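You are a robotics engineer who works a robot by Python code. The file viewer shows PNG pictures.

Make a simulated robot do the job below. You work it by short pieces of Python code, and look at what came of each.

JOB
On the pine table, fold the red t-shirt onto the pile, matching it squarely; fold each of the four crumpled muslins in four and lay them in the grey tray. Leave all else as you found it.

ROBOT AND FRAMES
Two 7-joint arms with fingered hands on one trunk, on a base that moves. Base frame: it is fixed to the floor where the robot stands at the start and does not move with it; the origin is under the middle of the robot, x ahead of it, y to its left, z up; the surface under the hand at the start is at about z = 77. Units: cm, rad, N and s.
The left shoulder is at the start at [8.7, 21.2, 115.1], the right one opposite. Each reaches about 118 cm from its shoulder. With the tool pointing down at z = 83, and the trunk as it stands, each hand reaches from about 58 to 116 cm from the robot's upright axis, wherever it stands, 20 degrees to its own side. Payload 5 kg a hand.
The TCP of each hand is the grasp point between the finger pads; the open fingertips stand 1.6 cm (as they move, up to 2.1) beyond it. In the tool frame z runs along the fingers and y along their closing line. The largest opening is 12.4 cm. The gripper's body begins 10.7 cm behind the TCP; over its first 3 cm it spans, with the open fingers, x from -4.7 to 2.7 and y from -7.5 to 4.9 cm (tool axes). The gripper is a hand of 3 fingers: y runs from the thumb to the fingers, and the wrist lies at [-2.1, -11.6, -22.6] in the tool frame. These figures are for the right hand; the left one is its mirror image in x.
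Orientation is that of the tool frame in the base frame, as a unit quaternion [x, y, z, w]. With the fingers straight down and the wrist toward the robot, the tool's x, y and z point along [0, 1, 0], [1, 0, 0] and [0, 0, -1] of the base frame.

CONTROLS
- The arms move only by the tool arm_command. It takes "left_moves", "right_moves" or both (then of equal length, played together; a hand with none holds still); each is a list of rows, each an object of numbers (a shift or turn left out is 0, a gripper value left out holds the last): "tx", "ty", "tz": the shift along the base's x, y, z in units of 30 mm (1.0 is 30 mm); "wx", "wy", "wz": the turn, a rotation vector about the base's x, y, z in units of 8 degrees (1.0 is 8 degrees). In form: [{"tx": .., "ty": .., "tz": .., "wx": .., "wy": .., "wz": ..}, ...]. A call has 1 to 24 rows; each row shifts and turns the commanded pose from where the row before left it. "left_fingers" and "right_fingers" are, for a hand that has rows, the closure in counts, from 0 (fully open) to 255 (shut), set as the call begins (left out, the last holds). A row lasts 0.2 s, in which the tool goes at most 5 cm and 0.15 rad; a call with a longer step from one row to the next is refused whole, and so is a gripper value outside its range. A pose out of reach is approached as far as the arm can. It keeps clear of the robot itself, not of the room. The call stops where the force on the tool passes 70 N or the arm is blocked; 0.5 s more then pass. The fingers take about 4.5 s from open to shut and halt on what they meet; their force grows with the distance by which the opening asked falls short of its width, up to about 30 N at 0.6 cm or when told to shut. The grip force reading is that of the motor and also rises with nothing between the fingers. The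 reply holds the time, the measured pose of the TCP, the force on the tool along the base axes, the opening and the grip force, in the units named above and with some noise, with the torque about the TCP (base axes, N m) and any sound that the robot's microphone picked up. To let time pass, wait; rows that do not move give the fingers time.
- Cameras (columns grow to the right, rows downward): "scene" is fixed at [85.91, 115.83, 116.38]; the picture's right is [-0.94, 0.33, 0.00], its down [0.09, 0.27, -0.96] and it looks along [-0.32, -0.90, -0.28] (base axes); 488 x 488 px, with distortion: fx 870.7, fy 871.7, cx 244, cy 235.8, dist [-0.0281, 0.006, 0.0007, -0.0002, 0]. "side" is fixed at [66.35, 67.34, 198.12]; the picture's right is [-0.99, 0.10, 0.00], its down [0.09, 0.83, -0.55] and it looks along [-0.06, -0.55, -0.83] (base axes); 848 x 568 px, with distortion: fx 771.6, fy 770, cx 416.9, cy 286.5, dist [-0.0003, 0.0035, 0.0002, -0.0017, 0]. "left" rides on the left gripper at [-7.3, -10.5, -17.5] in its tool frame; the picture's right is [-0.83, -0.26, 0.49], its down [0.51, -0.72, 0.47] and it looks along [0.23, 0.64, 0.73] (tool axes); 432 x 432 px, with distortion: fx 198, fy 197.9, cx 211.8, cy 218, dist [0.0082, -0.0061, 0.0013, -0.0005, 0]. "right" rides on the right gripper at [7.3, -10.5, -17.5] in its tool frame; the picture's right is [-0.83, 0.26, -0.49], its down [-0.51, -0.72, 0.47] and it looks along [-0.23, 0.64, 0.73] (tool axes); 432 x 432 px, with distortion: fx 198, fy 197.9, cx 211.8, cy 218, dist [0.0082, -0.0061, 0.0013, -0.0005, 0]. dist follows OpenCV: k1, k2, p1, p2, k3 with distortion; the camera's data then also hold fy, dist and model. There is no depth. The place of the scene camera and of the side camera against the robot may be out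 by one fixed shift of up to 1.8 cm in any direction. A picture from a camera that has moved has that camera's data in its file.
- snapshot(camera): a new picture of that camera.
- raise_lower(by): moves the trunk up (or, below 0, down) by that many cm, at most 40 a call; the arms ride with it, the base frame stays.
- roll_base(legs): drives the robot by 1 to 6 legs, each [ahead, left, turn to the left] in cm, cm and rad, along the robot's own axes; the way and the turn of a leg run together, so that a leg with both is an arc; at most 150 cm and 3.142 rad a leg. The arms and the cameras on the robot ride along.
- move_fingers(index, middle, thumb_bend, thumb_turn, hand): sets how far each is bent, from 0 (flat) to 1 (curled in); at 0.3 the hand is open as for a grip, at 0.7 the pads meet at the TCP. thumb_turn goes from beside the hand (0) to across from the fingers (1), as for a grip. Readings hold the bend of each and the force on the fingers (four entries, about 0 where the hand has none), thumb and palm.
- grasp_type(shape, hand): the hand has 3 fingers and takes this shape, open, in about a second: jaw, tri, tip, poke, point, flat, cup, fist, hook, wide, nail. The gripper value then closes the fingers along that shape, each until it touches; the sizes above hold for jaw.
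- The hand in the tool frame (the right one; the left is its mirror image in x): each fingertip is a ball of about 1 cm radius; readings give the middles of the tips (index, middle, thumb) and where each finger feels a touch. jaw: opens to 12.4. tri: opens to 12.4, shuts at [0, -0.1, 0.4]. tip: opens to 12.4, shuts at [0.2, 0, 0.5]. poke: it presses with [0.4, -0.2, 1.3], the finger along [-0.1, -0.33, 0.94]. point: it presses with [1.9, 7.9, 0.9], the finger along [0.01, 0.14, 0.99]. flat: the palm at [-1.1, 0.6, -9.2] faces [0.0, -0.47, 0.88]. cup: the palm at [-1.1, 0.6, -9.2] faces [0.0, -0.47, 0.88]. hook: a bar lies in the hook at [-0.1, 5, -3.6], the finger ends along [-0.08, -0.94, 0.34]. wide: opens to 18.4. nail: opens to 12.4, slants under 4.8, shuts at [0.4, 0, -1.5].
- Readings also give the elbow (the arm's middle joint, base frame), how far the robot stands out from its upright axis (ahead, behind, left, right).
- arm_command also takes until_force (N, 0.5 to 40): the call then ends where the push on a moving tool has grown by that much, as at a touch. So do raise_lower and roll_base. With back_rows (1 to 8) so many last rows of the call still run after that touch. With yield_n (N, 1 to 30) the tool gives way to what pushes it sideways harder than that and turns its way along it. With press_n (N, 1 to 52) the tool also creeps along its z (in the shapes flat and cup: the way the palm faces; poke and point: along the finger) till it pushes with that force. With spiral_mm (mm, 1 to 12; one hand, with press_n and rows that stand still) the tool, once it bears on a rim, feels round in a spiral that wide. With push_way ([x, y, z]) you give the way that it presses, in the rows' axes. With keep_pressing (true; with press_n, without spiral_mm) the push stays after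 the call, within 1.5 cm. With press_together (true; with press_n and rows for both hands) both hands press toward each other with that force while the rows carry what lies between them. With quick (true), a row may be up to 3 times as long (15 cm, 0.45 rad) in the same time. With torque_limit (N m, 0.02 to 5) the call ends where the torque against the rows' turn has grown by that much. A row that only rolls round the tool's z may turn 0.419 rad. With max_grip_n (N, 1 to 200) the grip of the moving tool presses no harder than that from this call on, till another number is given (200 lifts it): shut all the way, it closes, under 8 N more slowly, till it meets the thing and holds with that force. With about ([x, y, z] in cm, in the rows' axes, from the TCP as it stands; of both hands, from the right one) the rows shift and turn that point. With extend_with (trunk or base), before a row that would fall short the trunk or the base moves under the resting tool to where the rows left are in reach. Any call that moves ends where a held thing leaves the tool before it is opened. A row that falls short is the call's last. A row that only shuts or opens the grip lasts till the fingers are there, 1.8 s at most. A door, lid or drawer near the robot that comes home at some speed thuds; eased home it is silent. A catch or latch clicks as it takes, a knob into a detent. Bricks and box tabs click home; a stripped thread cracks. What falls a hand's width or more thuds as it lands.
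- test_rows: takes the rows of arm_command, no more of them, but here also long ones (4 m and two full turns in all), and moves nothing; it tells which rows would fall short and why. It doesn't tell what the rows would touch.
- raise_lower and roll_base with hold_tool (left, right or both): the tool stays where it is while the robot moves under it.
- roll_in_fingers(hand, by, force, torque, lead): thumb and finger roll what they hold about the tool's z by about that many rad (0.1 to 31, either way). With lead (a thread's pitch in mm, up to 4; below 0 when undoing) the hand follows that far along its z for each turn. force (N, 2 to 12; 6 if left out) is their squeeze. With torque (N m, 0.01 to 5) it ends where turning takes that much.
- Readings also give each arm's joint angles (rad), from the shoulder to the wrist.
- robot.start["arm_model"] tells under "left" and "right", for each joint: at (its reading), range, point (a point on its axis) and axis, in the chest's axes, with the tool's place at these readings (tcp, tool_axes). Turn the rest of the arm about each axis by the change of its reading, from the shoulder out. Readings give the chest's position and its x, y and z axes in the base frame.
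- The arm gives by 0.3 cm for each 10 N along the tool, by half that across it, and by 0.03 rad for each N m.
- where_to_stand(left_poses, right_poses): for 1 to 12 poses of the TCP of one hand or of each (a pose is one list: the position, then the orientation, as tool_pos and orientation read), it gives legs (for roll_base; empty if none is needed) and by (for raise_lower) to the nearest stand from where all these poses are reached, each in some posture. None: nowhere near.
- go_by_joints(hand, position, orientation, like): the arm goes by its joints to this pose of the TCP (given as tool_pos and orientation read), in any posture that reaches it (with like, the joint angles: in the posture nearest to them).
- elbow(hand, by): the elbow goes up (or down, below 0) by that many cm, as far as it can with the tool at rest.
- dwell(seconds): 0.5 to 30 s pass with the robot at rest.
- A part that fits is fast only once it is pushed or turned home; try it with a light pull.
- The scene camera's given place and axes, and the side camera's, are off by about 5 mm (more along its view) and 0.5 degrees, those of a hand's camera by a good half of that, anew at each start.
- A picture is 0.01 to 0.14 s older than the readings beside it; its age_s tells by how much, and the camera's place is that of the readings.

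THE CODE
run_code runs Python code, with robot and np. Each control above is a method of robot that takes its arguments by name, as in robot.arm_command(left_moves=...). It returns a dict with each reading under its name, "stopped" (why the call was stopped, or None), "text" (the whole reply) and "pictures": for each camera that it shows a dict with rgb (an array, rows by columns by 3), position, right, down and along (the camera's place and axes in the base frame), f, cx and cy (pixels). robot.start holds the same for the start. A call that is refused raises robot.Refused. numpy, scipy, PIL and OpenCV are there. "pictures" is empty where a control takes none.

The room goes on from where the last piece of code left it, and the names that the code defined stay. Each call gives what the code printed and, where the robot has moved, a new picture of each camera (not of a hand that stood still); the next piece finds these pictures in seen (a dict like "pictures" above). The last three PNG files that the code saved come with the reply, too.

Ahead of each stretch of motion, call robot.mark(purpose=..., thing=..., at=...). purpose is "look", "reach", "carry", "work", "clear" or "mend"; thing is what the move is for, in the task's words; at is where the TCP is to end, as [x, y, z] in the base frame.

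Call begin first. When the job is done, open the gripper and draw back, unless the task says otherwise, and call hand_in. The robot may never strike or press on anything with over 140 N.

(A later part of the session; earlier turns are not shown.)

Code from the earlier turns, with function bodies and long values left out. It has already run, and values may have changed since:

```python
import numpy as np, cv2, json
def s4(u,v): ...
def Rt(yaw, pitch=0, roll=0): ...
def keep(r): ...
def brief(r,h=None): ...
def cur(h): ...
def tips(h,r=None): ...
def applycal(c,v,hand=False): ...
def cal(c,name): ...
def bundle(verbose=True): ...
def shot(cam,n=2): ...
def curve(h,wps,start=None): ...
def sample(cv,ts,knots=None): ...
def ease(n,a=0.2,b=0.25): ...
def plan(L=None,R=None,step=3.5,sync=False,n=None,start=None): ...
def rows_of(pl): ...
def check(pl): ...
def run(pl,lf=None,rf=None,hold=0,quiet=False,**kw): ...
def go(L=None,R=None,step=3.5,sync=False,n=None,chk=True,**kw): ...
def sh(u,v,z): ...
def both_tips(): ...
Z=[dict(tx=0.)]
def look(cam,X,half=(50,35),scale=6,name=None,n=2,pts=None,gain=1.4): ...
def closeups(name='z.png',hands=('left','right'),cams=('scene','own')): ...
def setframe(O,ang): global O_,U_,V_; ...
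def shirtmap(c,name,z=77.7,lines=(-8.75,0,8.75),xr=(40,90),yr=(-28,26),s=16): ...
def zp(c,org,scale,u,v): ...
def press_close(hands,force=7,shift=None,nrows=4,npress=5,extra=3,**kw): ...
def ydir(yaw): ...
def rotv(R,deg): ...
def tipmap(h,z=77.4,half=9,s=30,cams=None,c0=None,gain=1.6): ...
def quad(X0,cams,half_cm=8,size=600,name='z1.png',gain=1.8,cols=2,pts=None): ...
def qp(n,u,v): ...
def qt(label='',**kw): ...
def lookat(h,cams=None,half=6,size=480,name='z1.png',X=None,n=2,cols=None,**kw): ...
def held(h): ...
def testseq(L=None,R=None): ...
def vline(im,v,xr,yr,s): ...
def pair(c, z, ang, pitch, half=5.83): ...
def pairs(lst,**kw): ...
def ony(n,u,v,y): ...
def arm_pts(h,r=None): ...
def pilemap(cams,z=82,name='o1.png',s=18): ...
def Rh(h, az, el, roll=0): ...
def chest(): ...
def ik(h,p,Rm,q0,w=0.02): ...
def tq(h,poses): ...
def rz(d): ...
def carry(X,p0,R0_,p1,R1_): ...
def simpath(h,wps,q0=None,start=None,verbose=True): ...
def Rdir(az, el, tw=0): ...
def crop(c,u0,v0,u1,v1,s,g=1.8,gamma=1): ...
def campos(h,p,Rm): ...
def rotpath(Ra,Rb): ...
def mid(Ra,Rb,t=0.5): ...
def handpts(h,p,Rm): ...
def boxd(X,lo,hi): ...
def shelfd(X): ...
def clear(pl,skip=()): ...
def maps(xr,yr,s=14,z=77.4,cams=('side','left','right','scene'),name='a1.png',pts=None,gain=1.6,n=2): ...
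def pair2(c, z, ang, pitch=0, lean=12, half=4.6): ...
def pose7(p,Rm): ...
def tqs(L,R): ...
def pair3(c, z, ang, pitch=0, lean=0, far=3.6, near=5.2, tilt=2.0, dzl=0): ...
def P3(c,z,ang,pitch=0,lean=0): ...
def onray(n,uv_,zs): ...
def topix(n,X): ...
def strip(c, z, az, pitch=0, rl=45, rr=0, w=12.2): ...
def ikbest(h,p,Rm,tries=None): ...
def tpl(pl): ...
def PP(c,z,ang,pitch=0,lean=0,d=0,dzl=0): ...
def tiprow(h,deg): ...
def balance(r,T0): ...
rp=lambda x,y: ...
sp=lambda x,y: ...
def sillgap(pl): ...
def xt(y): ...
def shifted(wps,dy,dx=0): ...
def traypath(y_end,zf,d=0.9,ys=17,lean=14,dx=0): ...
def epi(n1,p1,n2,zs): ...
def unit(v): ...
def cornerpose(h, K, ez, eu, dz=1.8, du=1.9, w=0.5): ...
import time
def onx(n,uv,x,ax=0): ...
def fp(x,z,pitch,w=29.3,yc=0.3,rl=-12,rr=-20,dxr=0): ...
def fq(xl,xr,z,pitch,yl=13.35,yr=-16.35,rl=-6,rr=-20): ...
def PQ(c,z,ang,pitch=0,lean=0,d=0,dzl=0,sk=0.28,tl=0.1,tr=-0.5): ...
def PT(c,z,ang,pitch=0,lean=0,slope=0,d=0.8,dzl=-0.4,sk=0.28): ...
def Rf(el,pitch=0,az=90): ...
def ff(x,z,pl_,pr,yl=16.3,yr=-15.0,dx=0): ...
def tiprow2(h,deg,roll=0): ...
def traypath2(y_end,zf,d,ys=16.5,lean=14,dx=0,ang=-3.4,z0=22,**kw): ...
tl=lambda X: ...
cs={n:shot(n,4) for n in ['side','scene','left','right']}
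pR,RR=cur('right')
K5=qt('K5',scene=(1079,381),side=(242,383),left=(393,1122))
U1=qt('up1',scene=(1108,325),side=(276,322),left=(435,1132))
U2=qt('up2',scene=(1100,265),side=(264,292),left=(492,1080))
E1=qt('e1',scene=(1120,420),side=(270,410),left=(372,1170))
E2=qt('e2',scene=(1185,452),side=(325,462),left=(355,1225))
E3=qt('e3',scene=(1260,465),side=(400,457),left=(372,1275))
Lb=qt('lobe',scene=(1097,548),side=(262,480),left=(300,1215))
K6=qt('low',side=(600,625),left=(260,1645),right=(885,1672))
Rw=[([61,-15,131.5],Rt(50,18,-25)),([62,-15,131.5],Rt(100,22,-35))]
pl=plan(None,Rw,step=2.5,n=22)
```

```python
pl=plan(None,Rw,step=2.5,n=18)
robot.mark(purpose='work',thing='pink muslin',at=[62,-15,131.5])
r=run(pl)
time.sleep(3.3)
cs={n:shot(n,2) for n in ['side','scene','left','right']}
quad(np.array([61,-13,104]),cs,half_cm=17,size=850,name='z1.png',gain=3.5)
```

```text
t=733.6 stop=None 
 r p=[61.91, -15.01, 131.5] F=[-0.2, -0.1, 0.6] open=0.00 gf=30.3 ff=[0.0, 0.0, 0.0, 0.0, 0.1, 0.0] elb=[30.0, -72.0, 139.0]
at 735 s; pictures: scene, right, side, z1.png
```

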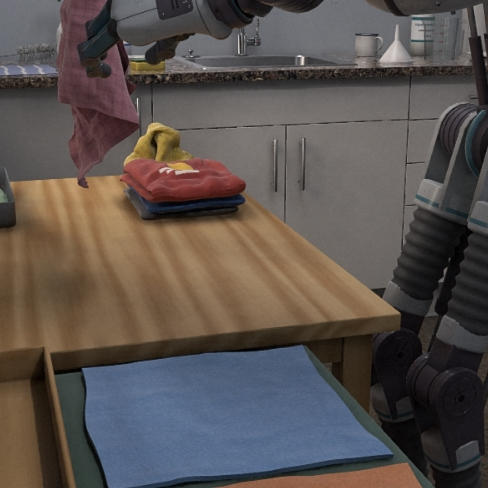

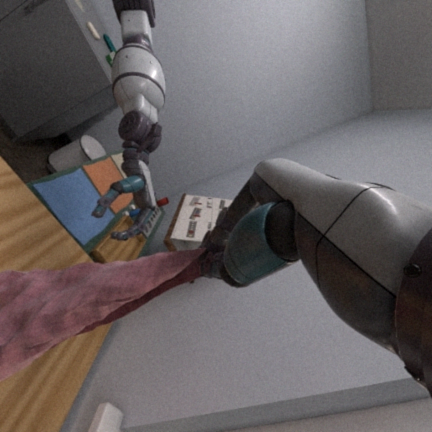

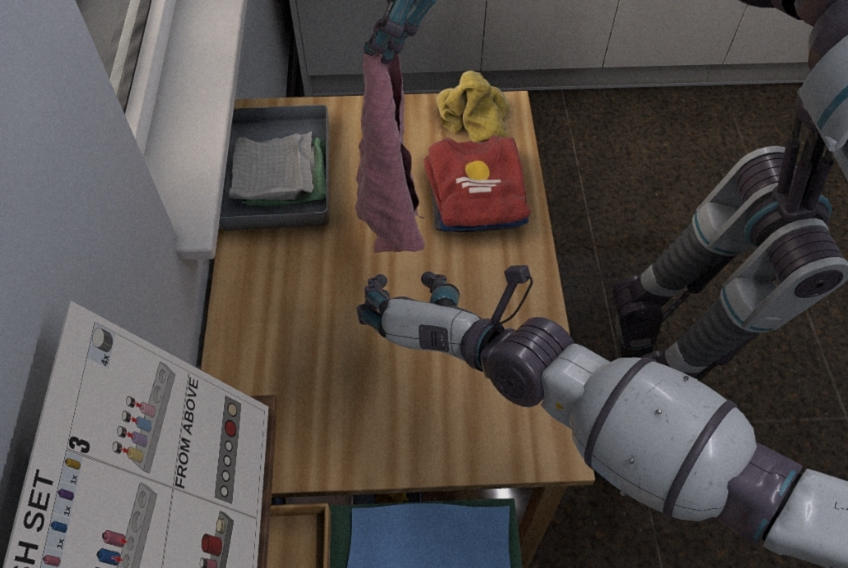

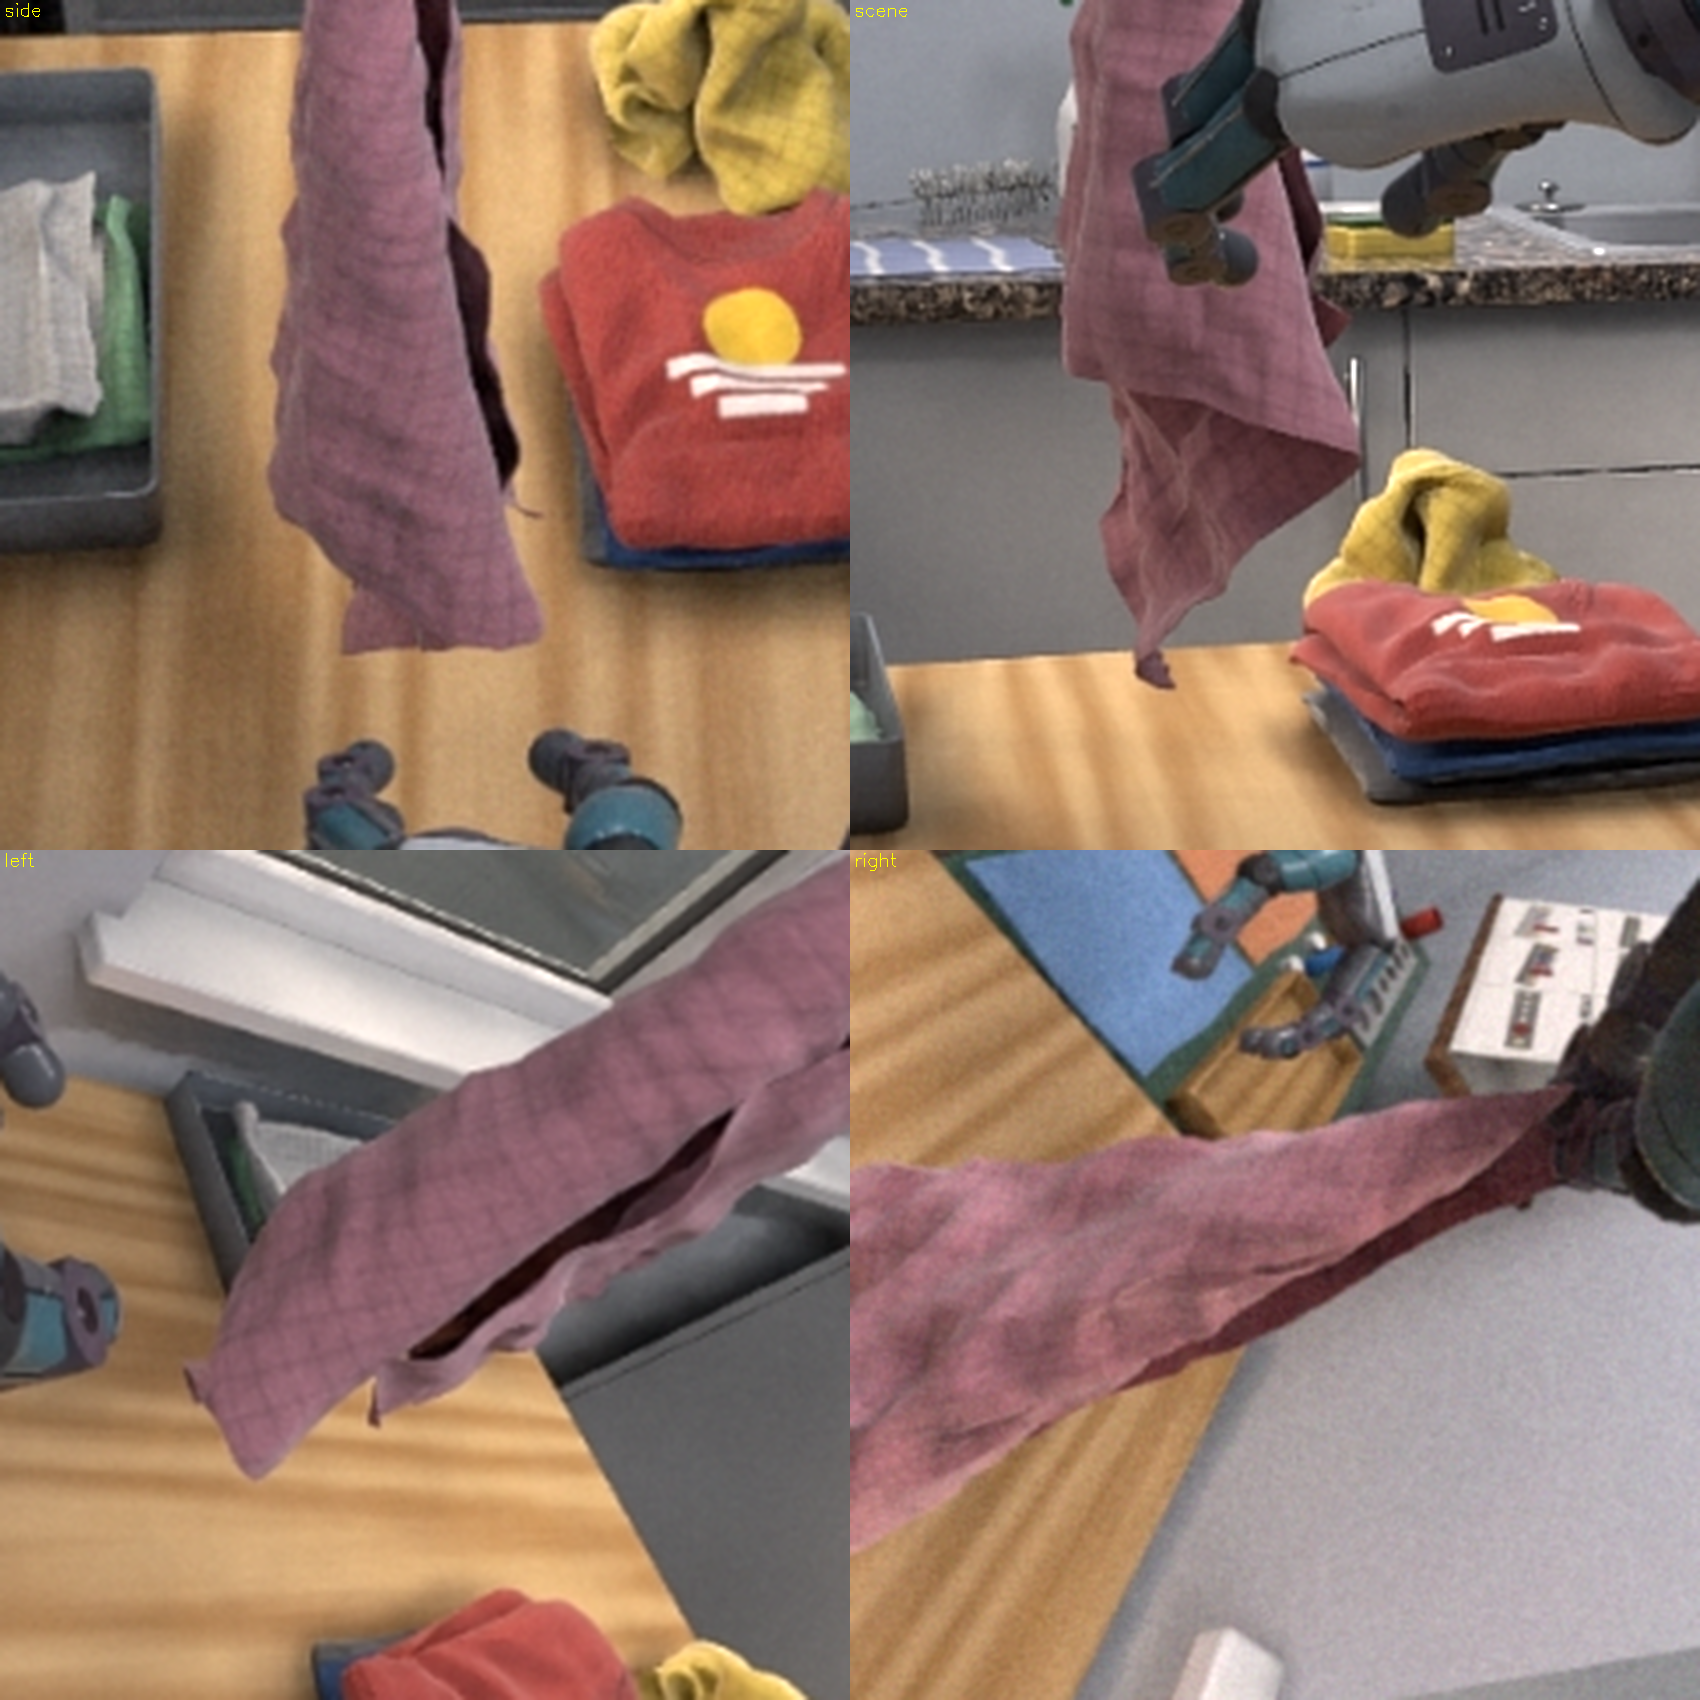

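```python
time.sleep(3)
cs={n:shot(n,5) for n in ['side','scene','left','right']}
K5=qt('K5',scene=(1350,320),side=(540,515),left=(375,1425)); pR,RR=cur('right'); print(np.linalg.norm(K5-pR))
quad(K5+[1.5,0,0],cs,half_cm=7,size=850,name='z1.png',gain=4.5)
```

```text
K5 [ 56.73 -10.02 101.4 ] [0.15 0.23 0.35]
30.947415077838077
at 735 s; pictures: z1.png
```

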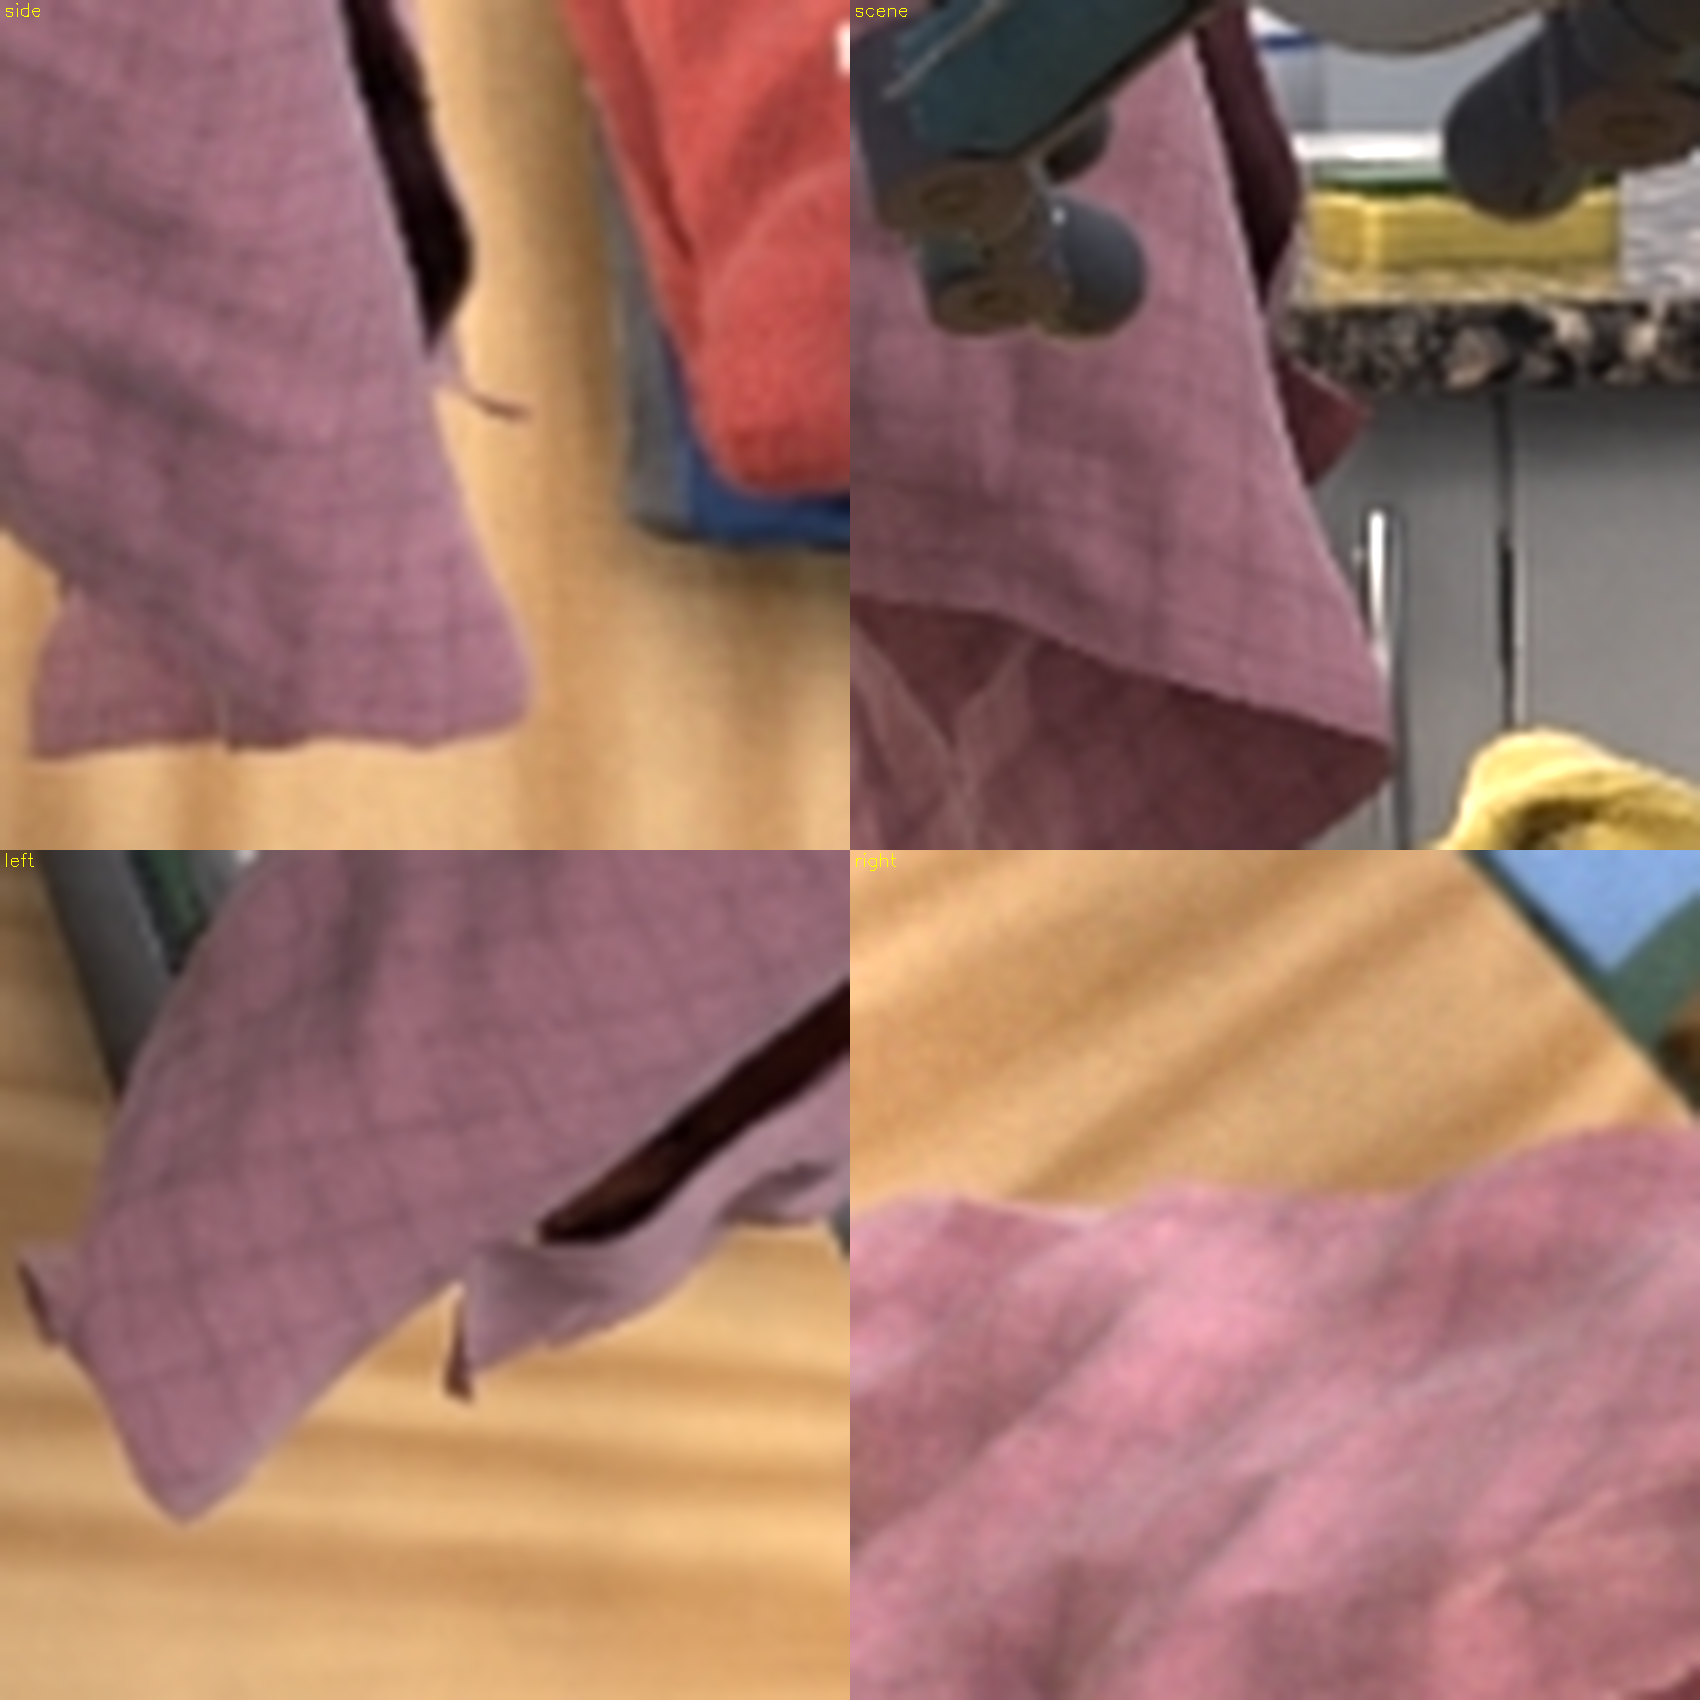

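```python
N0=qt('nose',scene=(1390,755),side=(528,705),left=(185,1522)); print(np.linalg.norm(N0-pR))
quad(N0+[3,-2,1],cs,half_cm=9,size=850,name='z1.png',gain=4.0,pts=[N0,K5])
```

```text
nose [56.79 -8.25 96.15] [0.23 0.11 0.33]
36.35291597657607
at 735 s; pictures: z1.png
```

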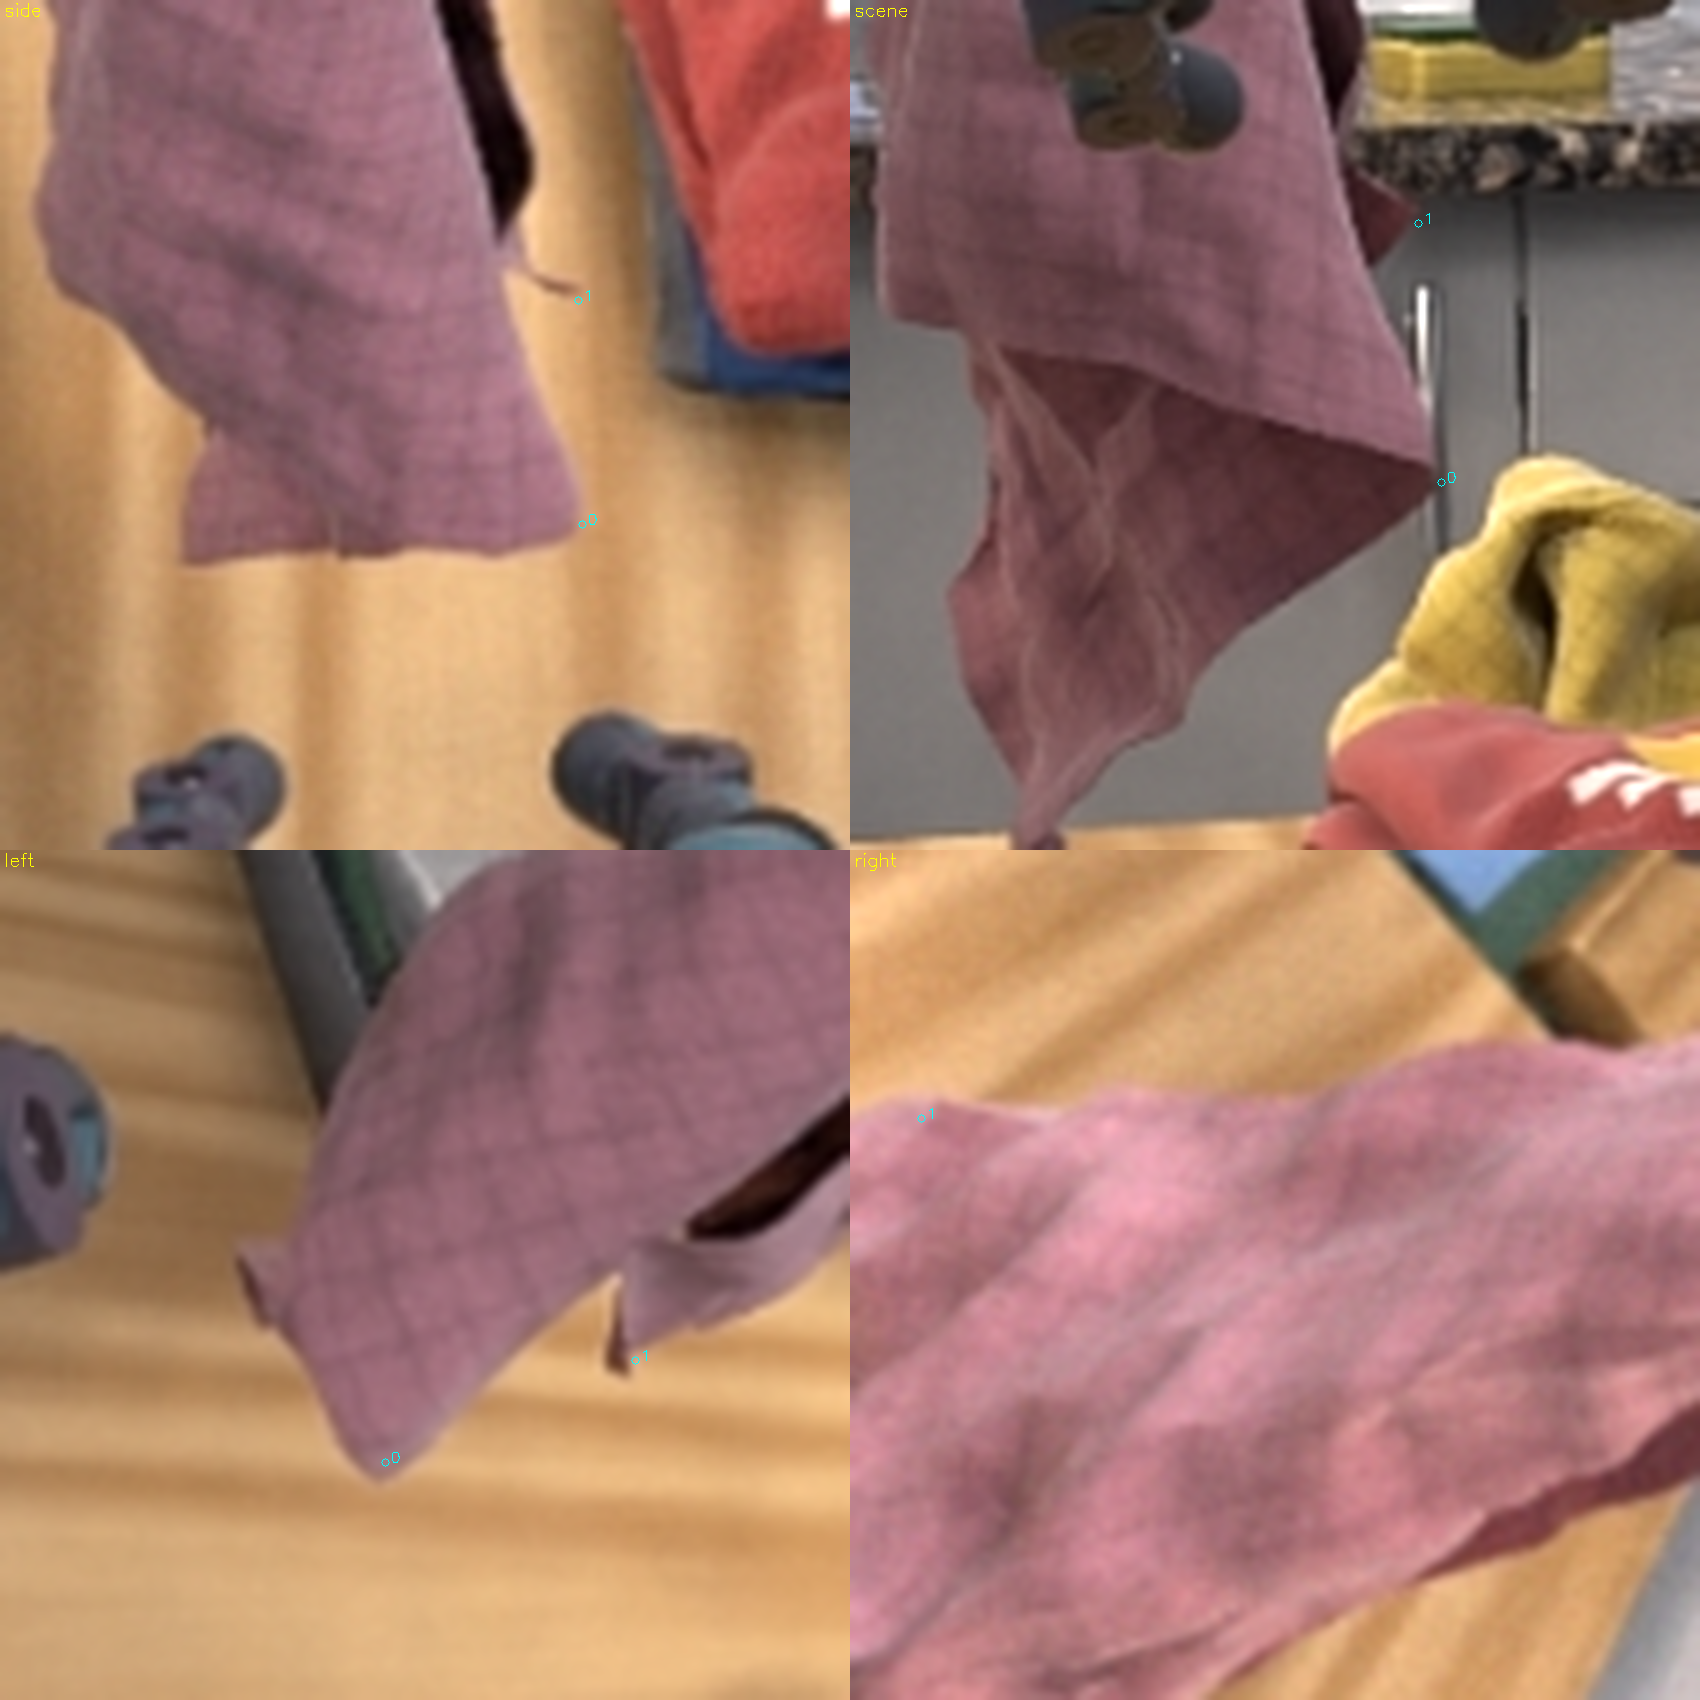

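```python
print(epi('scene',(1290,420),'side',[96.5,97,97.25,97.5,97.75,98,98.5]))
print(epi('scene',(1150,370),'side',[98,98.25,98.5,98.75,99]))
print(epi('scene',(1215,660),'side',[91.5,92,92.5,93]))
print(epi('scene',(1385,320),'side',[99,99.3,99.6,100]))
for az in (-25,-35,-45,-55):
  for el in (-25,-10):
    Rg=Rh('left',az,el); pg=np.array([58.4,-8.7,97.6])
    print(az,el,tq('left',[([54,3,102],Rh('left',-60,-28)),(pg-6*Rg[:,2],Rg),(pg,Rg)]))
```

```text
[([58.4, -15.7, 96.5], [469.0, 242.0]), ([59.1, -12.3, 97.0], [451.0, 355.0]), ([59.5, -10.6, 97.2], [442.0, 414.0]), ([59.8, -8.9, 97.5], [433.0, 473.0]), ([60.2, -7.2, 97.8], [424.0, 533.0]), ([60.5, -5.5, 98.0], [414.0, 595.0]), ([61.2, -2.1, 98.5], [395.0, 721.0])]
[([61.8, -13.8, 98.0], [315.0, 281.0]), ([62.2, -12.0, 98.2], [306.0, 343.0]), ([62.5, -10.2, 98.5], [297.0, 406.0]), ([62.8, -8.3, 98.8], [288.0, 470.0]), ([63.2, -6.5, 99.0], [278.0, 536.0])]
[([60.6, -14.3, 91.5], [380.0, 445.0]), ([61.1, -11.6, 92.0], [367.0, 531.0]), ([61.6, -9.0, 92.5], [353.0, 619.0]), ([62.1, -6.3, 93.0], [340.0, 710.0])]
[([56.9, -12.8, 99.0], [556.0, 269.0]), ([57.4, -10.5, 99.3], [543.0, 348.0]), ([57.9, -8.2, 99.6], [530.0, 430.0]), ([58.6, -5.1, 100.0], [512.0, 542.0])]
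-25 -25 OK
-25 -10 OK
-35 -25 OK
-35 -10 OK
-45 -25 OK
-45 -10 OK
-55 -25 OK
-55 -10 OK
at 735 s; pictures: scene, side
```

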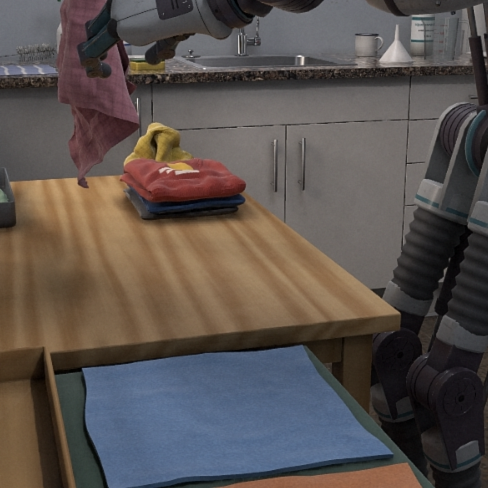

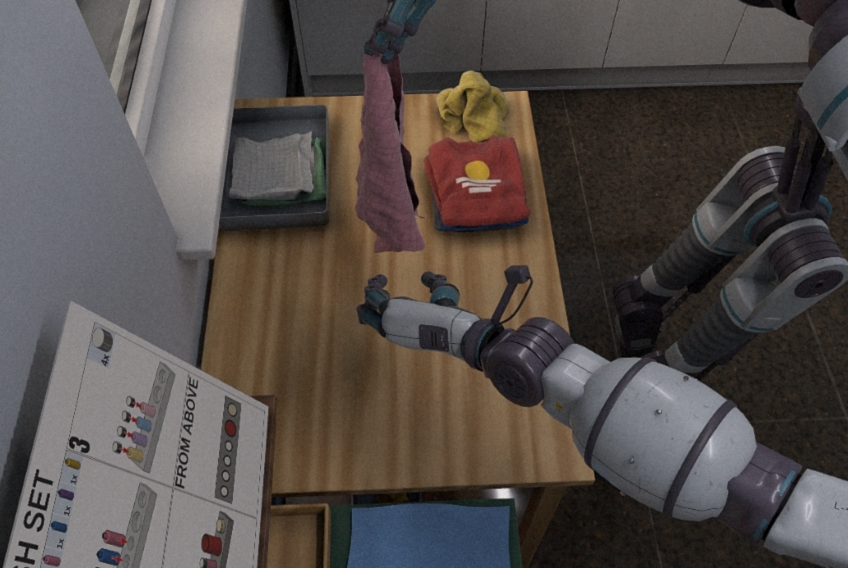

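```python
Rg=Rh('left',-22,-15); pg=np.array([58.6,-8.7,97.9])
Lw=[([54,3,103],Rh('left',-55,-26)),(pg-7.5*Rg[:,2],Rg)]
pl=plan(Lw,None,step=2.5); print(tpl(pl)); clear(pl); simpath('left',Lw+[(pg,Rg)])
if tpl(pl)=='OK':
    robot.mark(purpose='reach',thing='pink muslin',at=[float(v) for v in pg])
    r=run(pl,lf=170)
    cs={n:shot(n,4) for n in ['side','scene','left','right']}
    quad(np.array([58,-9.5,100]),cs,half_cm=8,size=850,name='z1.png',gain=4.0,pts=[N0,K5])
```

```text
OK
left {}
l [ 54.   3. 103.] e=0.00 q [ 0.16  0.97 -0.51  2.42 -0.13 -0.83  2.29] elb [  4.  48. 108.] wr [ 32.  14. 111.]
l [51.9 -6.  99.8] e=0.00 q [ 0.03  0.31 -0.71  2.3  -1.04 -1.22  2.46] elb [-3. 22. 90.] wr [ 27.  -8. 104.]
l [58.6 -8.7 97.9] e=0.00 q [ 0.15  0.24 -0.7   2.13 -1.   -1.18  2.47] elb [ 3. 18. 89.] wr [ 34. -11. 102.]
t=737.3 stop=None 
 l p=[51.82, -5.95, 99.81] F=[-1.5, 1.0, 0.7] open=3.96 gf=0.1 ff=[0.1, 0.1, 0.0, 0.1, 0.0, 0.0] elb=[2.0, 26.0, 91.0]
at 738 s; pictures: scene, left, side, z1.png
```

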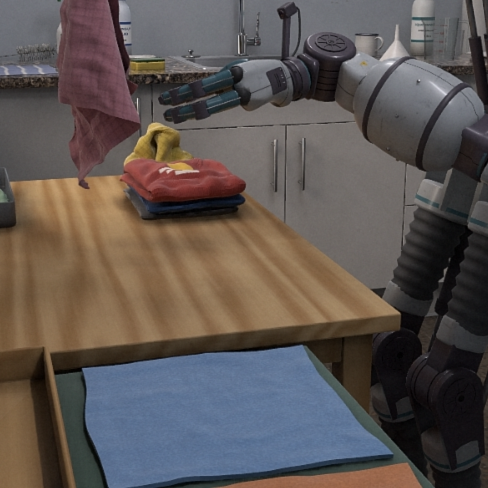

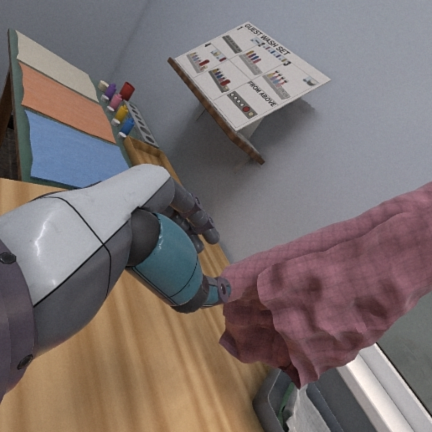

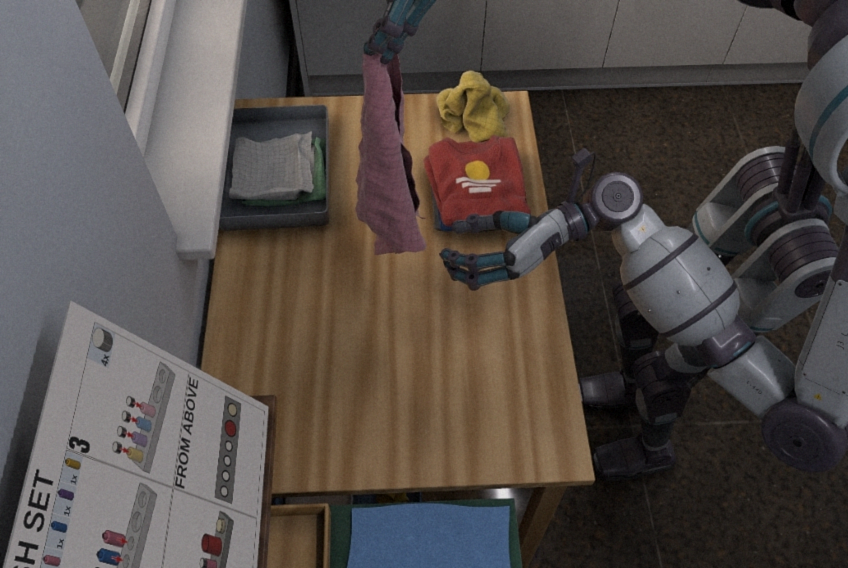

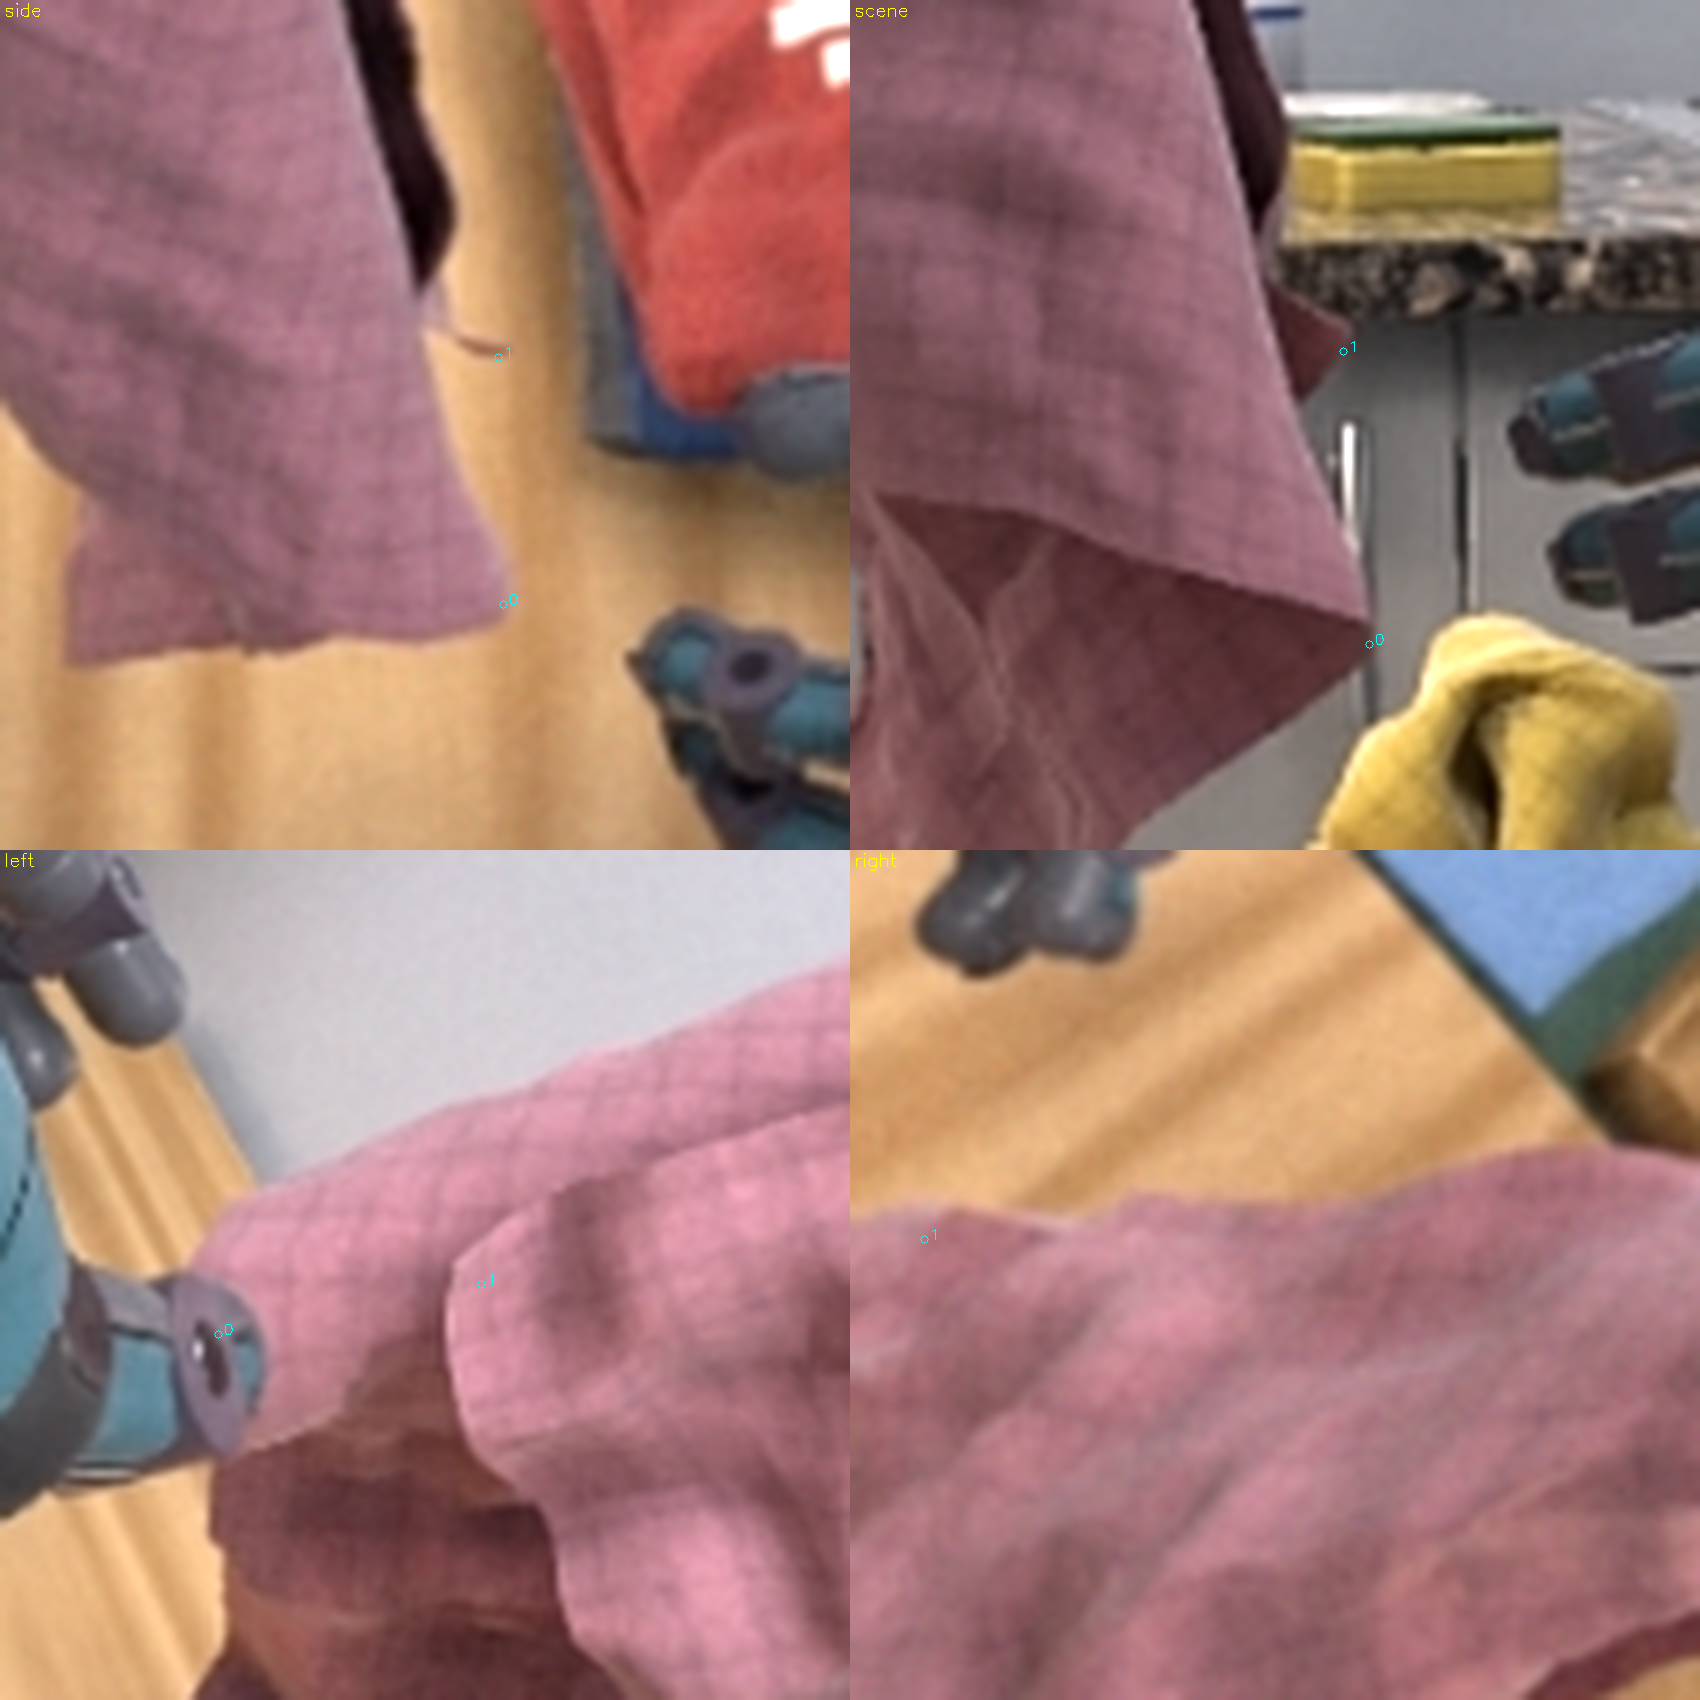

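```python
pL,RL=cur('left')
pg=np.array([58.7,-8.75,97.1])
r=go(L=[(pg,RL)],step=1.8)
r=keep(robot.arm_command(left_moves=Z*6,left_fingers=255)); brief(r,'left')
cs={n:shot(n,2) for n in ['side','scene','left','right']}
quad(np.array([58,-9.5,99]),{n:cs[n] for n in ['side','scene','left']},half_cm=8,size=600,name='z1.png',gain=4.0,cols=3)
print(np.linalg.norm(cur('left')[0]-cur('right')[0]))
```

```text
t=739.2 stop=None 
 l p=[58.77, -8.79, 97.1] F=[-1.4, 1.0, 0.3] open=3.96 gf=0.0 ff=[0.0, 0.1, 0.1, 0.1, 0.0, 0.0] elb=[7.0, 23.0, 90.0]
t=742.4 stop=None 
 l p=[58.75, -8.78, 97.14] F=[-1.3, 0.8, 0.7] open=0.00 gf=29.4 ff=[0.0, 0.1, 0.1, 0.1, 0.0, 0.0] elb=[7.0, 23.0, 90.0]
35.06219759227879
at 742 s; pictures: scene, left, side, z1.png
```

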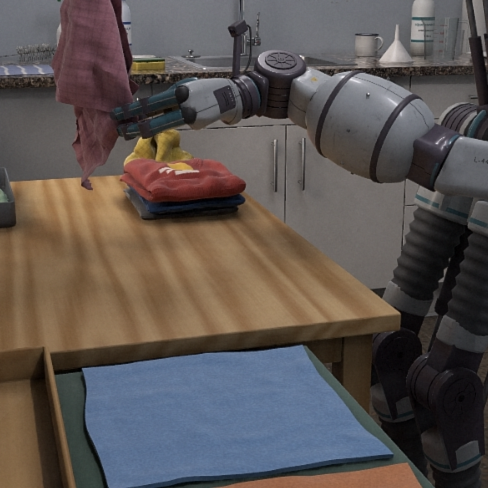

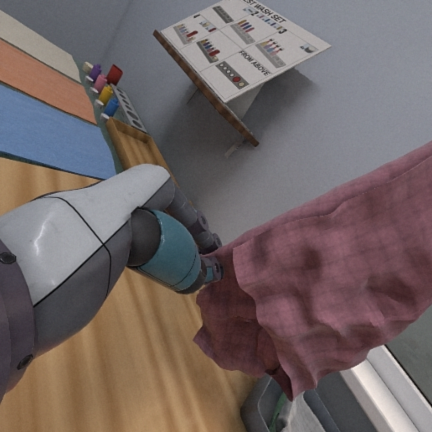

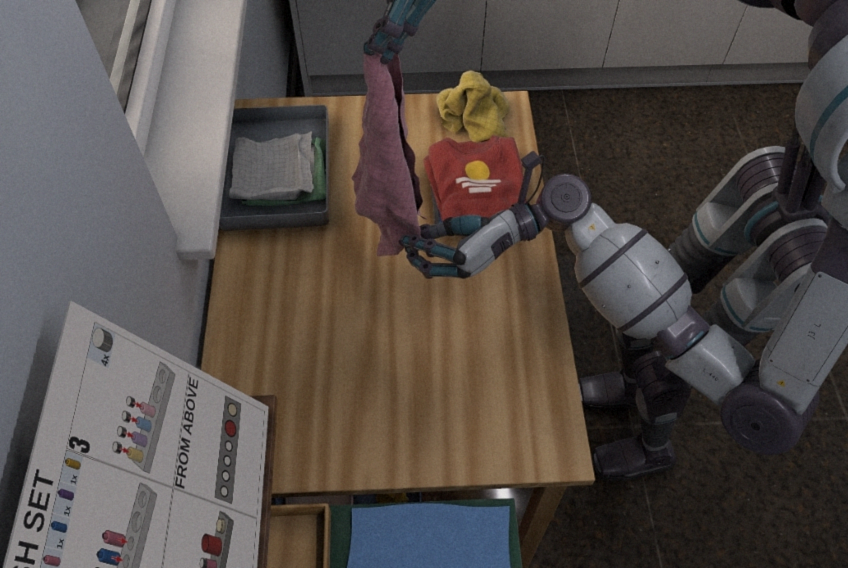

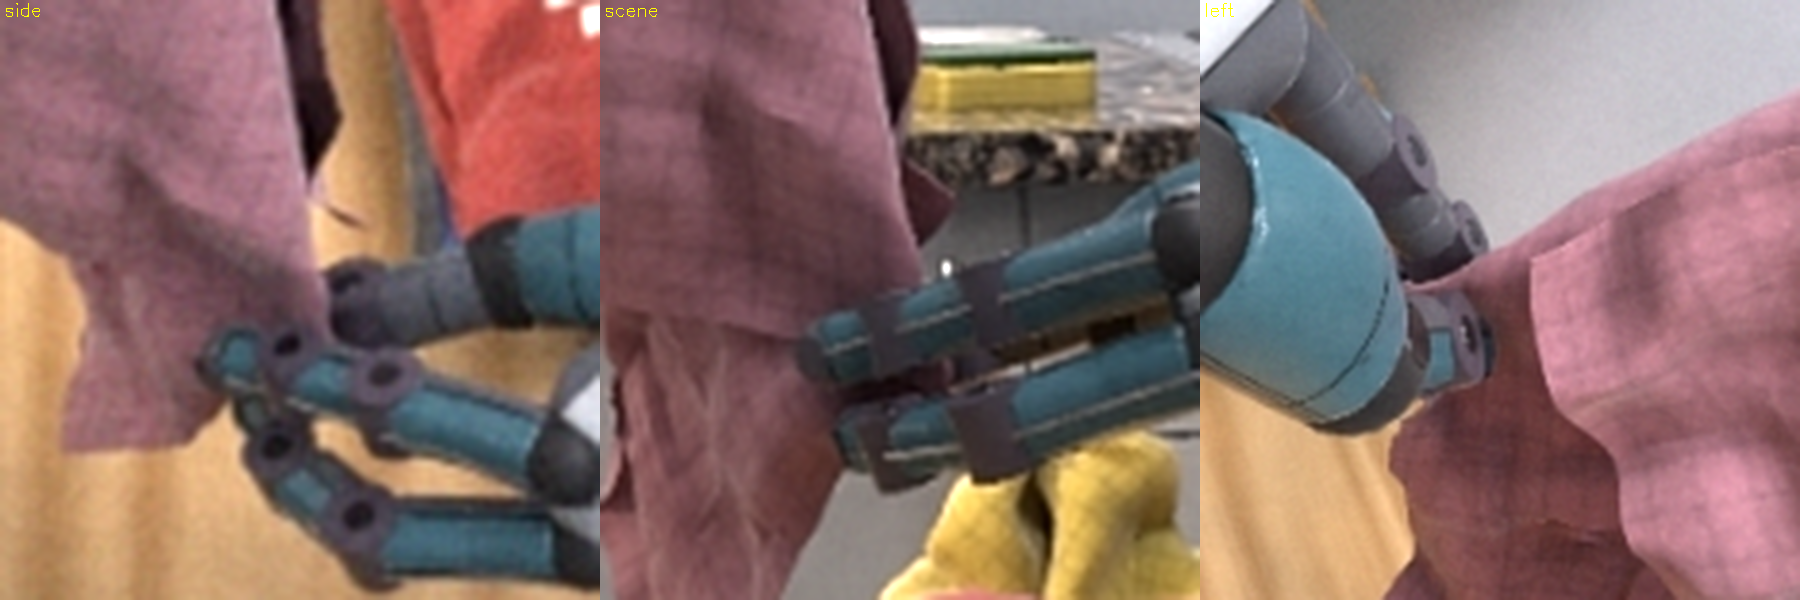

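```python
Lw=[([56,0,98],Rh('left',-48,-25)),([53.5,8,98.8],Rh('left',-75,-38)),([52,13.5,99],Rh('left',-92,-48))]
Rw=[([59,-15,127],Rt(68,15,-20)),([55,-15.5,121],Rt(30,8,0)),([52,-15.8,115.5],Rt(0,0,18))]
pl=plan(Lw,Rw,step=2.2,sync=True,n=20); print(tpl(pl)); clear(pl)
print(np.linalg.norm(pl['left'][0]-pl['right'][0],axis=1).round(1))
simpath('right',Rw); simpath('left',Lw)
```

```text
OK
left {}
right {}
[35.1 34.8 34.5 34.  33.5 33.2 32.9 32.6 32.4 32.3 32.2 32.2 32.3 32.4
 32.6 32.8 33.1 33.3 33.4 33.6 33.6]
r [ 59. -15. 127.] e=0.00 q [ 1.92  0.95 -1.52  2.25  1.23 -0.81  0.24] elb [ 32. -70. 141.] wr [ 47. -28. 145.]
r [ 55.  -15.5 121. ] e=0.00 q [ 1.85  0.89 -1.51  2.34  1.03 -1.18  1.05] elb [ 35. -68. 139.] wr [ 43. -25. 142.]
r [ 52.  -15.8 115.5] e=0.00 q [ 1.7   0.91 -1.49  2.43  0.91 -1.33  1.69] elb [ 34. -69. 134.] wr [ 40. -25. 136.]
l [56.  0. 98.] e=0.00 q [ 0.24  0.83 -0.68  2.32 -0.37 -0.94  2.41] elb [  6.  43. 102.] wr [ 33.   8. 106.]
l [53.5  8.  98.8] e=0.00 q [ 0.49  1.32 -0.83  2.27  0.23 -0.44  2.06] elb [  9.  55. 123.] wr [ 37.  23. 111.]
l [52.  13.5 99. ] e=0.00 q [ 0.78  1.45 -1.06  2.17  1.23 -0.31  0.95] elb [  8.  56. 130.] wr [ 41.  31. 114.]
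at 742 s; pictures: scene, side
```

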